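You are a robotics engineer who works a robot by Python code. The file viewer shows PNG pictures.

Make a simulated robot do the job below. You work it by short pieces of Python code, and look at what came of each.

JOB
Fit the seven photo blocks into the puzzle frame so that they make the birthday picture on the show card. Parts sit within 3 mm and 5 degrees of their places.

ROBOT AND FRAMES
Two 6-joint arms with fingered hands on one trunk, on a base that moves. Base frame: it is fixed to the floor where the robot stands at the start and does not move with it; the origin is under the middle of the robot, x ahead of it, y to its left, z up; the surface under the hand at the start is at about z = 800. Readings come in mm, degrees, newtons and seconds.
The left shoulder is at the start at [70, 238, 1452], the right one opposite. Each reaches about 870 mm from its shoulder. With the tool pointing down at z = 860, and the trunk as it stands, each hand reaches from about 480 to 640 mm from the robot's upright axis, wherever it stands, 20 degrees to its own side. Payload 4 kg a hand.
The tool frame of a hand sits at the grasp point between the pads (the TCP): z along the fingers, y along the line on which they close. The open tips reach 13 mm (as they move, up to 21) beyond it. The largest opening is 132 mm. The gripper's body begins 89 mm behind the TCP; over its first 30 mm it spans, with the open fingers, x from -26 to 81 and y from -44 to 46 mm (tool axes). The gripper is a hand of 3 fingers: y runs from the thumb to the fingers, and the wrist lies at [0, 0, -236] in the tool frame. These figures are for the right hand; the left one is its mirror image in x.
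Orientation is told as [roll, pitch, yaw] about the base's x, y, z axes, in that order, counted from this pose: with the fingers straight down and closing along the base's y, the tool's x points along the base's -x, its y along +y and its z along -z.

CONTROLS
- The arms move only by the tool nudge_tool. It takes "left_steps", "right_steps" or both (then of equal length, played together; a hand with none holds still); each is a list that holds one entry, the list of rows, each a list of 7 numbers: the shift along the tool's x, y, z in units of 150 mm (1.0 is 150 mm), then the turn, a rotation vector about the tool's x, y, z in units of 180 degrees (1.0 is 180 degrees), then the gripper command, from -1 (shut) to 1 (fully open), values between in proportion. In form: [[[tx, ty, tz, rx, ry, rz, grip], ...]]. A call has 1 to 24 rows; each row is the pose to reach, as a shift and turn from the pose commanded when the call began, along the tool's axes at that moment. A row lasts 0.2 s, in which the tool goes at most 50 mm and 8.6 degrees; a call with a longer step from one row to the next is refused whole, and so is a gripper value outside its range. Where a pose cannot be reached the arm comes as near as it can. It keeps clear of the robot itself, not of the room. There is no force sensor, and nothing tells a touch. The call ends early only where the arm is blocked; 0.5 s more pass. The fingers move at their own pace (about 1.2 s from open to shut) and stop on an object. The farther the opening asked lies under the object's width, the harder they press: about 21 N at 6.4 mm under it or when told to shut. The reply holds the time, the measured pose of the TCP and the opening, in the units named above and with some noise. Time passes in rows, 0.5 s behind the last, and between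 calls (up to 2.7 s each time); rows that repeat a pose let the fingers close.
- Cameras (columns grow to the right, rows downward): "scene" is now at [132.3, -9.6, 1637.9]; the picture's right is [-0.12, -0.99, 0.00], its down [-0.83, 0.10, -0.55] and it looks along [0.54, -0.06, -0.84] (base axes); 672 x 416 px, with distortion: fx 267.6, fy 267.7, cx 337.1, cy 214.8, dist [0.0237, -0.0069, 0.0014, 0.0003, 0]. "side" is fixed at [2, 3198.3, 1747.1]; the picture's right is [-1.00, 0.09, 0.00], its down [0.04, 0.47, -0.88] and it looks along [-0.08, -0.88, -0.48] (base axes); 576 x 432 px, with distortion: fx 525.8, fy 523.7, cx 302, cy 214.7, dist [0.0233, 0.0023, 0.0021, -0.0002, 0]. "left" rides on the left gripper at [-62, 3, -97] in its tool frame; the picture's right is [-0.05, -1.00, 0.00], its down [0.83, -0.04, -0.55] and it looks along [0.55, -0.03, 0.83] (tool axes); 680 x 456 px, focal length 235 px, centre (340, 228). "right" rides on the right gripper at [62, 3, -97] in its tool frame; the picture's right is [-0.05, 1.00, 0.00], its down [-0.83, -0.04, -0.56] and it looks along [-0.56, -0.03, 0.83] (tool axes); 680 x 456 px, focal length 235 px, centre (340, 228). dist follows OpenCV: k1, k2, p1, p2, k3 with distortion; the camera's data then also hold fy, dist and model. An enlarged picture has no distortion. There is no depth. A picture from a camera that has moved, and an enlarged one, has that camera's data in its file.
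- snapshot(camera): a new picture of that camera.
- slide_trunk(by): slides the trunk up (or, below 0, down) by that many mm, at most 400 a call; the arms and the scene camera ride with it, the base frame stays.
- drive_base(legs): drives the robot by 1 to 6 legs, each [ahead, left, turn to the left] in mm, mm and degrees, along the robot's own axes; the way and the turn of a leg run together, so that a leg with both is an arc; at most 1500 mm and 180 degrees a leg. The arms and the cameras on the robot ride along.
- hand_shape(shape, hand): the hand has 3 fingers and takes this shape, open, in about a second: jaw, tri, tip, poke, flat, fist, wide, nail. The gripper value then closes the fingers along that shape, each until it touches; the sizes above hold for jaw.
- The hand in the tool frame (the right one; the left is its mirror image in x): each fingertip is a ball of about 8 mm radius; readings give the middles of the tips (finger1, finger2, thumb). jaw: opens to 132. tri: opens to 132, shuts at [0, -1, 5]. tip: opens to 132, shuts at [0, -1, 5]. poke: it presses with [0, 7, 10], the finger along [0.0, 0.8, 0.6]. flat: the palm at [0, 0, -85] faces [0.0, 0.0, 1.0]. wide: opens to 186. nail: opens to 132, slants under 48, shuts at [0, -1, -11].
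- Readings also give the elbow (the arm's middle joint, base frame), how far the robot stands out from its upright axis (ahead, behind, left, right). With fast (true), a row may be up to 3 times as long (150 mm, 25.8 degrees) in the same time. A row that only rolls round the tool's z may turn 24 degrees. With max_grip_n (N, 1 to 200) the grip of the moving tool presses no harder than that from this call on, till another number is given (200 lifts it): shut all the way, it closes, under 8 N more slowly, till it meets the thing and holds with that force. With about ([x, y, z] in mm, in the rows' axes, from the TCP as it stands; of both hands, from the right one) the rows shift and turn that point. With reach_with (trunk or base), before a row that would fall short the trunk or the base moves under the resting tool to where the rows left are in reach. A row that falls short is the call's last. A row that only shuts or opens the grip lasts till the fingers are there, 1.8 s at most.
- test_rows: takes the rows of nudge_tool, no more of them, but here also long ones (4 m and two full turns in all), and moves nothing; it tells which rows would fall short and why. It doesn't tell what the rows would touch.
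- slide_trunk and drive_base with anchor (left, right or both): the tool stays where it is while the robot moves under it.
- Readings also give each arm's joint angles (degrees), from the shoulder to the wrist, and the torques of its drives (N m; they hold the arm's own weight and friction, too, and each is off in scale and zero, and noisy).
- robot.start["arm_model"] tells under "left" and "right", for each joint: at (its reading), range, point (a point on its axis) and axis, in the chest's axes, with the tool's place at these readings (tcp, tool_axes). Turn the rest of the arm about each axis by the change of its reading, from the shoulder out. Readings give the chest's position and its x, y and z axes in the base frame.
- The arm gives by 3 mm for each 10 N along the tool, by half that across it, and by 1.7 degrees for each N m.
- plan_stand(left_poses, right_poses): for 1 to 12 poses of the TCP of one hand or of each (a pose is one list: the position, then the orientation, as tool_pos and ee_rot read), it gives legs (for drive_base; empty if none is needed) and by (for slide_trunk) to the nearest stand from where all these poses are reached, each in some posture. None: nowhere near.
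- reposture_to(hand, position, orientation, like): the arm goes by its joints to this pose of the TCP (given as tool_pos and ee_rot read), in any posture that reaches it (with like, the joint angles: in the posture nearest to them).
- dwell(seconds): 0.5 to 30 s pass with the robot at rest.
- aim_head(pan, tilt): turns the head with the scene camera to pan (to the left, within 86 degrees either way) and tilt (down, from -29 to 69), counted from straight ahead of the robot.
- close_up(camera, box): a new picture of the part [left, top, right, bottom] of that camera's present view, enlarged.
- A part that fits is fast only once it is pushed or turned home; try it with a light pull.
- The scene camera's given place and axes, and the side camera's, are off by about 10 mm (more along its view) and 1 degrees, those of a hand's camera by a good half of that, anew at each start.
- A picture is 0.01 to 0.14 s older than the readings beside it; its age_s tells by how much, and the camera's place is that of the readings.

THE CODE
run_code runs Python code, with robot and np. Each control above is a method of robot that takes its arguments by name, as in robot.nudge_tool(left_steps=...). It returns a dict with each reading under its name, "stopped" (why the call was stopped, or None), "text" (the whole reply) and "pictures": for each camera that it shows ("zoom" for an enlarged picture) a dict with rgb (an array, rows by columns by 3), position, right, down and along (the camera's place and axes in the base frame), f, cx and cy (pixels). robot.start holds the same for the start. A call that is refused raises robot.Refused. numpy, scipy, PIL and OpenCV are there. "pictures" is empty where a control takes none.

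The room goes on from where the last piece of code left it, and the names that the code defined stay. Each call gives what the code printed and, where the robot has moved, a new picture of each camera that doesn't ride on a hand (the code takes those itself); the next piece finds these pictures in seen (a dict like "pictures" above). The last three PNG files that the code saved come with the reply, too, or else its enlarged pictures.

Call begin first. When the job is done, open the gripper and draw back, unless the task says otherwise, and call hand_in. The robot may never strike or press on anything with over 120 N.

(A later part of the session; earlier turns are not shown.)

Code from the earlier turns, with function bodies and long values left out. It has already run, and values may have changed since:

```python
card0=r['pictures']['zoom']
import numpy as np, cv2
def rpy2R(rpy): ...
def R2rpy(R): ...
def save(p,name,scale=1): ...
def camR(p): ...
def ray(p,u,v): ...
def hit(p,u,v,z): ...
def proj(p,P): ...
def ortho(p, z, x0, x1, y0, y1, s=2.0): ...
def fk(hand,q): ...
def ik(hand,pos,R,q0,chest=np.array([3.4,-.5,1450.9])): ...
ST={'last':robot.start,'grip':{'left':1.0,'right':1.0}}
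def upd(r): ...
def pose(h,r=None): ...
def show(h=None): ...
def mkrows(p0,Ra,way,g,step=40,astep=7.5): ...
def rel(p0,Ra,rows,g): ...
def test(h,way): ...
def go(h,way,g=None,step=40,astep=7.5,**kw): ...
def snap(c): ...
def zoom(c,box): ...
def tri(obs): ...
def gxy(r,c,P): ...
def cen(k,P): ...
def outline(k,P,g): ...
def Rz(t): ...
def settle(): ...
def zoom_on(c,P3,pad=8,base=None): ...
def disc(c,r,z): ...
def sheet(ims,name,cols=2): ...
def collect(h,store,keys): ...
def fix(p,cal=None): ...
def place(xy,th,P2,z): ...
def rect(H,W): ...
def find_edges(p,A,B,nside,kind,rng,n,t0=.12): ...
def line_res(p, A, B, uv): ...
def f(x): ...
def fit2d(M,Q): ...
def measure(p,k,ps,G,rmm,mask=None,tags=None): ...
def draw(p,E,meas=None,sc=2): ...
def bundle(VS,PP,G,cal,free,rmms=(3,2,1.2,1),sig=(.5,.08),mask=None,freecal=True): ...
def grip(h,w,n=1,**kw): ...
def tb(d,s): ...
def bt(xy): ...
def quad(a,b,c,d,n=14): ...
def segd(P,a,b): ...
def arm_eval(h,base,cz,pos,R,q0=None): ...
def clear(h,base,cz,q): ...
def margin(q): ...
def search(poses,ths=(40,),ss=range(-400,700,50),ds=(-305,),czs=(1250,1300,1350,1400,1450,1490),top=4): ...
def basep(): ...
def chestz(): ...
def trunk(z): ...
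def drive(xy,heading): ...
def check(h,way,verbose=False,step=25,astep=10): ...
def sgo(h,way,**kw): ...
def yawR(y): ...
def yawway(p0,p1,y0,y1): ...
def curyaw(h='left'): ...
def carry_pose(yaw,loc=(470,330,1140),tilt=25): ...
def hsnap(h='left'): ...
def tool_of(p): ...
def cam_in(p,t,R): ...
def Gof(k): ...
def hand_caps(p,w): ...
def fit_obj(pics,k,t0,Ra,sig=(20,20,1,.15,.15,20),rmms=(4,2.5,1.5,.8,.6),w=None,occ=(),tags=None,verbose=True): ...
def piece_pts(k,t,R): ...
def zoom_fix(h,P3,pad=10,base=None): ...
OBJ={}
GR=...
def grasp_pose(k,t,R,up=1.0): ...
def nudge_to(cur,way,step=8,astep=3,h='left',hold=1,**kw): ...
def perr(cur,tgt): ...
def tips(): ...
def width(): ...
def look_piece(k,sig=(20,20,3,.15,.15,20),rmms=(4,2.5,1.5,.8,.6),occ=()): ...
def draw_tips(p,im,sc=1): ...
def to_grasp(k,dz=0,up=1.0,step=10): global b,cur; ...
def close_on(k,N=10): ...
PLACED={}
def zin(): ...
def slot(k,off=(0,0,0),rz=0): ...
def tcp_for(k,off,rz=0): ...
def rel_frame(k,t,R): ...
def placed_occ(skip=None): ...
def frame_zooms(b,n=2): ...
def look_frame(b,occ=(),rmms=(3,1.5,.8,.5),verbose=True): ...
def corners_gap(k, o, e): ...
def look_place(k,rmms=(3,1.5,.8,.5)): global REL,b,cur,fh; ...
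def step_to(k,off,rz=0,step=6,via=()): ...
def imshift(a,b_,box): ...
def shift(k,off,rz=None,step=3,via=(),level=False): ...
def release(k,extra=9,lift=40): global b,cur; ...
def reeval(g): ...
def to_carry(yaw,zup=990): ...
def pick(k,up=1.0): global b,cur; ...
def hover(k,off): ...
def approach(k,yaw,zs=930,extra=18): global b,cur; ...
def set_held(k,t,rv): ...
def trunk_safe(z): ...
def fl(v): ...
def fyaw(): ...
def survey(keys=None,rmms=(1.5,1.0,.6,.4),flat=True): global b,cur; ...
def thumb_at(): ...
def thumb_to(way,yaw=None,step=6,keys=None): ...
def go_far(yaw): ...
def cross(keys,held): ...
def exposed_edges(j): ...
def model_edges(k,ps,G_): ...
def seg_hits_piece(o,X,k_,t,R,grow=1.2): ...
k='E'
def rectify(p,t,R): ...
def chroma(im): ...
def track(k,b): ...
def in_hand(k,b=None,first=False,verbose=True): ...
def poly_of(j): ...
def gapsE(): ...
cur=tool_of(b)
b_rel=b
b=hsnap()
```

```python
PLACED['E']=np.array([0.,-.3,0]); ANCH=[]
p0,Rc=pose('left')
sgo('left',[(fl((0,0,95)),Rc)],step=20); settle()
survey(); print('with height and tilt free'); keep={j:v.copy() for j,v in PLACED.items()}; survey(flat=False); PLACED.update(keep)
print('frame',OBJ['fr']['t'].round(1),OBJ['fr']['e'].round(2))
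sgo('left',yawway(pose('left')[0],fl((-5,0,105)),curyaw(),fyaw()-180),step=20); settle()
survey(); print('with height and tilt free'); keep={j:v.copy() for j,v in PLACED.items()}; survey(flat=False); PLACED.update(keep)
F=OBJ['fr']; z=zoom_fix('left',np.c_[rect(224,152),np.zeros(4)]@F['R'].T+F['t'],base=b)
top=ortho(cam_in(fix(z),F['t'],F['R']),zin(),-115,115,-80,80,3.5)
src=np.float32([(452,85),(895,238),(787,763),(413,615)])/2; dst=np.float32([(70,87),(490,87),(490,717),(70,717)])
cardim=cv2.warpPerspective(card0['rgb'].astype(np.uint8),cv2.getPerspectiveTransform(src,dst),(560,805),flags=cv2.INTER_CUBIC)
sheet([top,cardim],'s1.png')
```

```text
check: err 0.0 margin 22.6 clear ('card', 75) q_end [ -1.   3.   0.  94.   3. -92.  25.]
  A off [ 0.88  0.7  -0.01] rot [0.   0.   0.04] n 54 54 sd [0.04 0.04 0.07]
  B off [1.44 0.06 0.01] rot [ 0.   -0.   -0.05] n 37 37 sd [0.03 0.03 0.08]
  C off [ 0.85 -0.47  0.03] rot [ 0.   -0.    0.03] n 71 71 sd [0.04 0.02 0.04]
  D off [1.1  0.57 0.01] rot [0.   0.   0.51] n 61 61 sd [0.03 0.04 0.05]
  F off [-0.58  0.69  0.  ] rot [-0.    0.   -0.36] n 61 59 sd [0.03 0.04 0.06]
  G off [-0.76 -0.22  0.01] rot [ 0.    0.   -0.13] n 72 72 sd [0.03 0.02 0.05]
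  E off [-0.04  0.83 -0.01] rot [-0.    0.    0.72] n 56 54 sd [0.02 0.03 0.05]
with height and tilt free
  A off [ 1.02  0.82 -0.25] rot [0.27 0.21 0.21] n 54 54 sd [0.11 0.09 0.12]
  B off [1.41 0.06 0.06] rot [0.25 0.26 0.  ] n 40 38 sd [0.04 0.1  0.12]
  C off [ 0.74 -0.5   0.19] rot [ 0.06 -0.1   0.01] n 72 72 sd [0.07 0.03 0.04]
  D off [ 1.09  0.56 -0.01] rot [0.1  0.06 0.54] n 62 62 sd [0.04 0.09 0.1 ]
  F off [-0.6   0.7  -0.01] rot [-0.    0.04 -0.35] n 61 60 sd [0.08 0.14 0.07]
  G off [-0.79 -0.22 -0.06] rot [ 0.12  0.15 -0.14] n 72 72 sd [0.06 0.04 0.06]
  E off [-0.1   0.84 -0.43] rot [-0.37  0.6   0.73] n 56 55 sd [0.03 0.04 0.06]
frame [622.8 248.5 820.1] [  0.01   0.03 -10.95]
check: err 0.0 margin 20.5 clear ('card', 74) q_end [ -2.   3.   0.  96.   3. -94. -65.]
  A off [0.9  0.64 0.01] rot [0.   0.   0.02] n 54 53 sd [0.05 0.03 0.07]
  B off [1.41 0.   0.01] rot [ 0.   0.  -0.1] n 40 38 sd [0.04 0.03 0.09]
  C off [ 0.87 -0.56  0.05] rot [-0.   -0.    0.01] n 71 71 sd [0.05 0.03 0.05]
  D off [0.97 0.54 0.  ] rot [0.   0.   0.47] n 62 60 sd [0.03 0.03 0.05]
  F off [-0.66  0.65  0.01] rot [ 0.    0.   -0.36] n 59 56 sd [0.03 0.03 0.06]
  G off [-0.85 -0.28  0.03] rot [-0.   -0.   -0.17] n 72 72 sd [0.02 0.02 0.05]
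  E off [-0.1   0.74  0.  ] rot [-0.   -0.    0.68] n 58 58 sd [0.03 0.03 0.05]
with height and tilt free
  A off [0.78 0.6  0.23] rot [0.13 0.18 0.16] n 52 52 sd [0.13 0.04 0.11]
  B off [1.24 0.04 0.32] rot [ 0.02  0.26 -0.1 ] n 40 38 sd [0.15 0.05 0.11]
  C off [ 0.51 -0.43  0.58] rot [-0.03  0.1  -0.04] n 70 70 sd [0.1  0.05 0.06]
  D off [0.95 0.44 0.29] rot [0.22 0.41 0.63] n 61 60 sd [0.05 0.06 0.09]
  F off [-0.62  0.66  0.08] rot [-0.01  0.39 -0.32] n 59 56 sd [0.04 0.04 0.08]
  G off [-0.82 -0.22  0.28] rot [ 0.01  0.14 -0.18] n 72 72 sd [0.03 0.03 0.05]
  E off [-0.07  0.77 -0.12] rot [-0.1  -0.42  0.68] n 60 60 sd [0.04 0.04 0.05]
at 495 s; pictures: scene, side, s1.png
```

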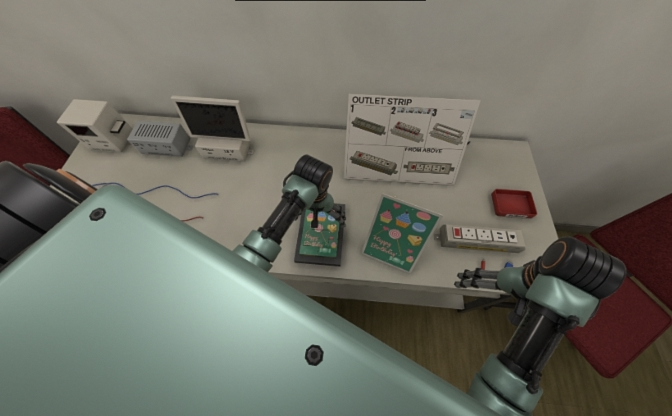

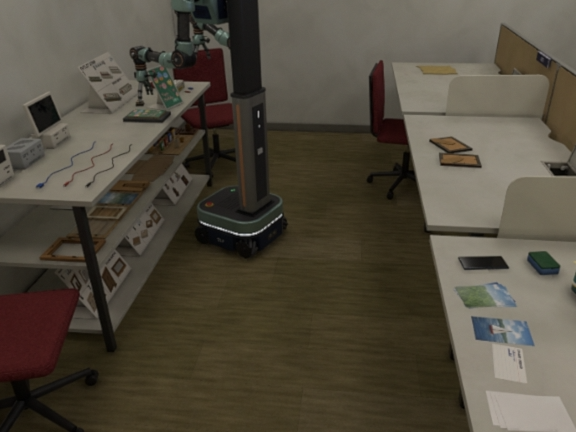

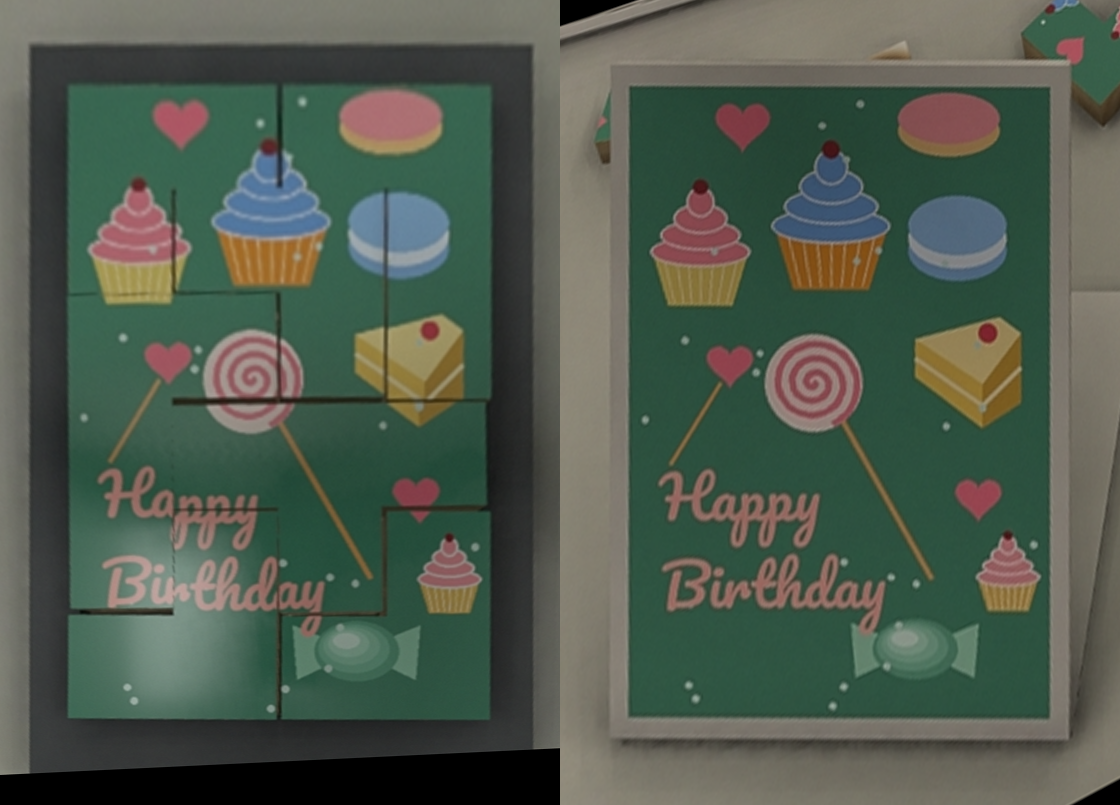

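```python
to_carry(-150)
drive(tb(-620,220),basep()[2]); upd(robot.dwell(seconds=2)); show()
upd(robot.aim_head(pan=20,tilt=48))
z1=zoom('scene',[200,120,520,300]); z2=zoom('side',[40,40,220,175])
save(z1,'z1.png',2); save(z2,'z2.png',2)
```

```text
check: err 0.0 margin 3.7 clear ('card', 77) q_end [ -1.  35.   0. 126.  32. -95.  -4.]
base [-146.2  335.7  -36. ] d,s [-621.  222.]
left [429.3, 325.5, 1139.9] [23.0, 10.3, -148.2] w 131.5 q [-1.2, 36.0, 0.0, 126.7, 31.6, -94.5, -3.7]
right [46.9, -72.7, 1041.7] [-0.1, -0.1, -36.0] w 131.8 q [-1.0, -6.0, 0.0, 116.9, -6.7, -115.5, -93.0]
t 503.4 base [-146.2, 335.7, -36.0] chest [-143.6, 331.7, 1487.7]
at 505 s; pictures: scene, side, z1.png, z2.png
```

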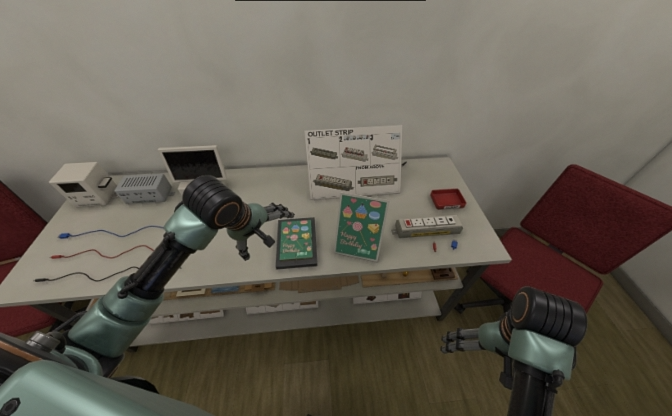

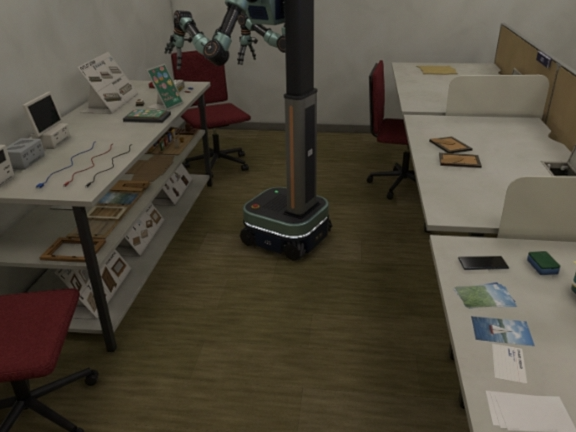

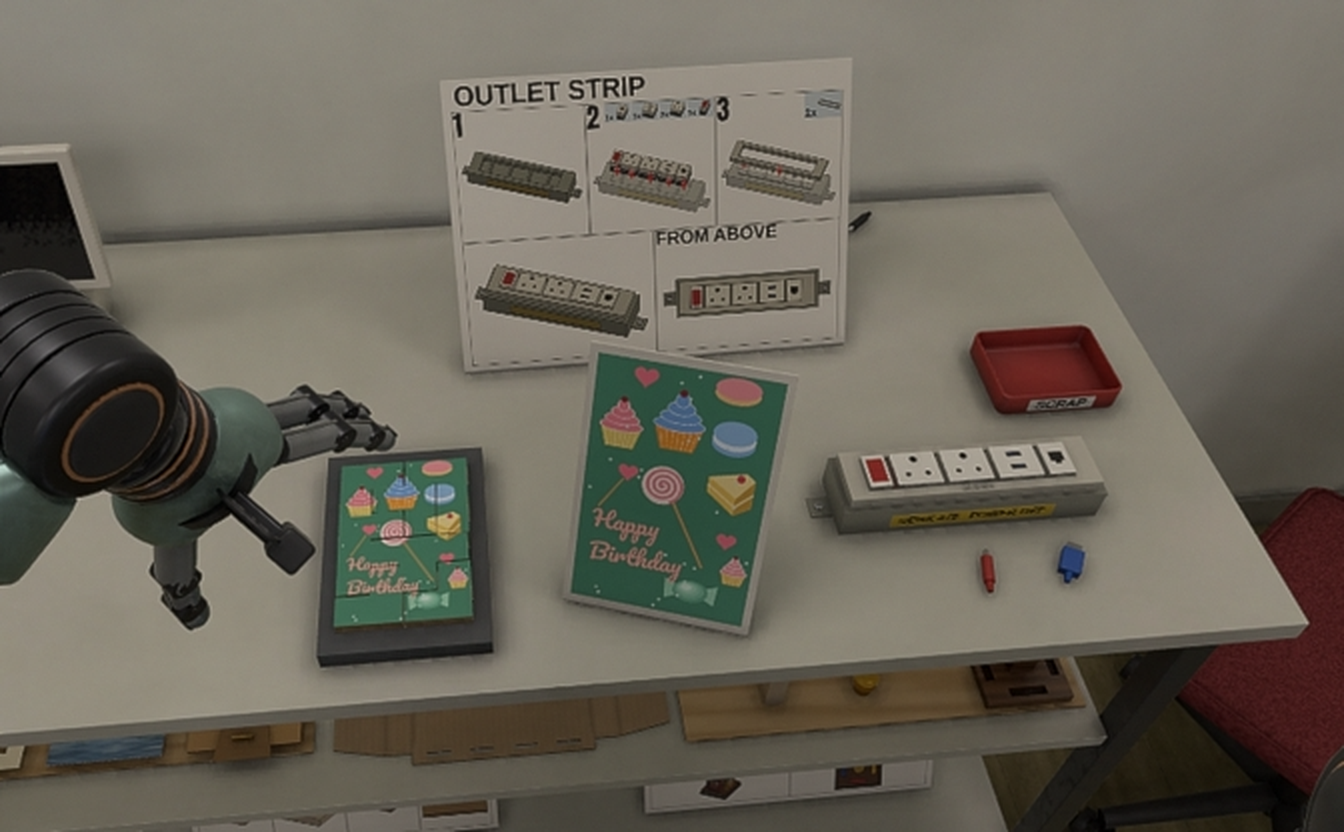

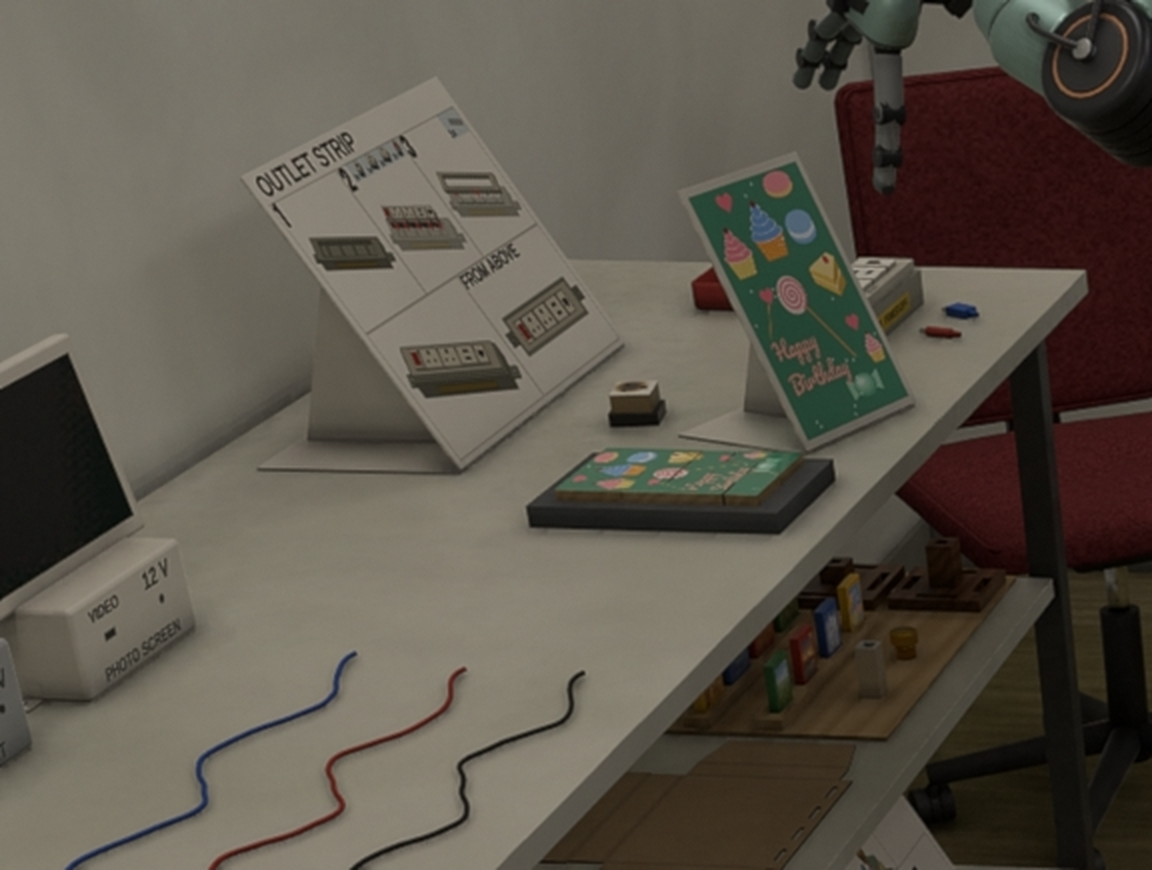

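Request:
hand_in()

```text
Handed in.
```

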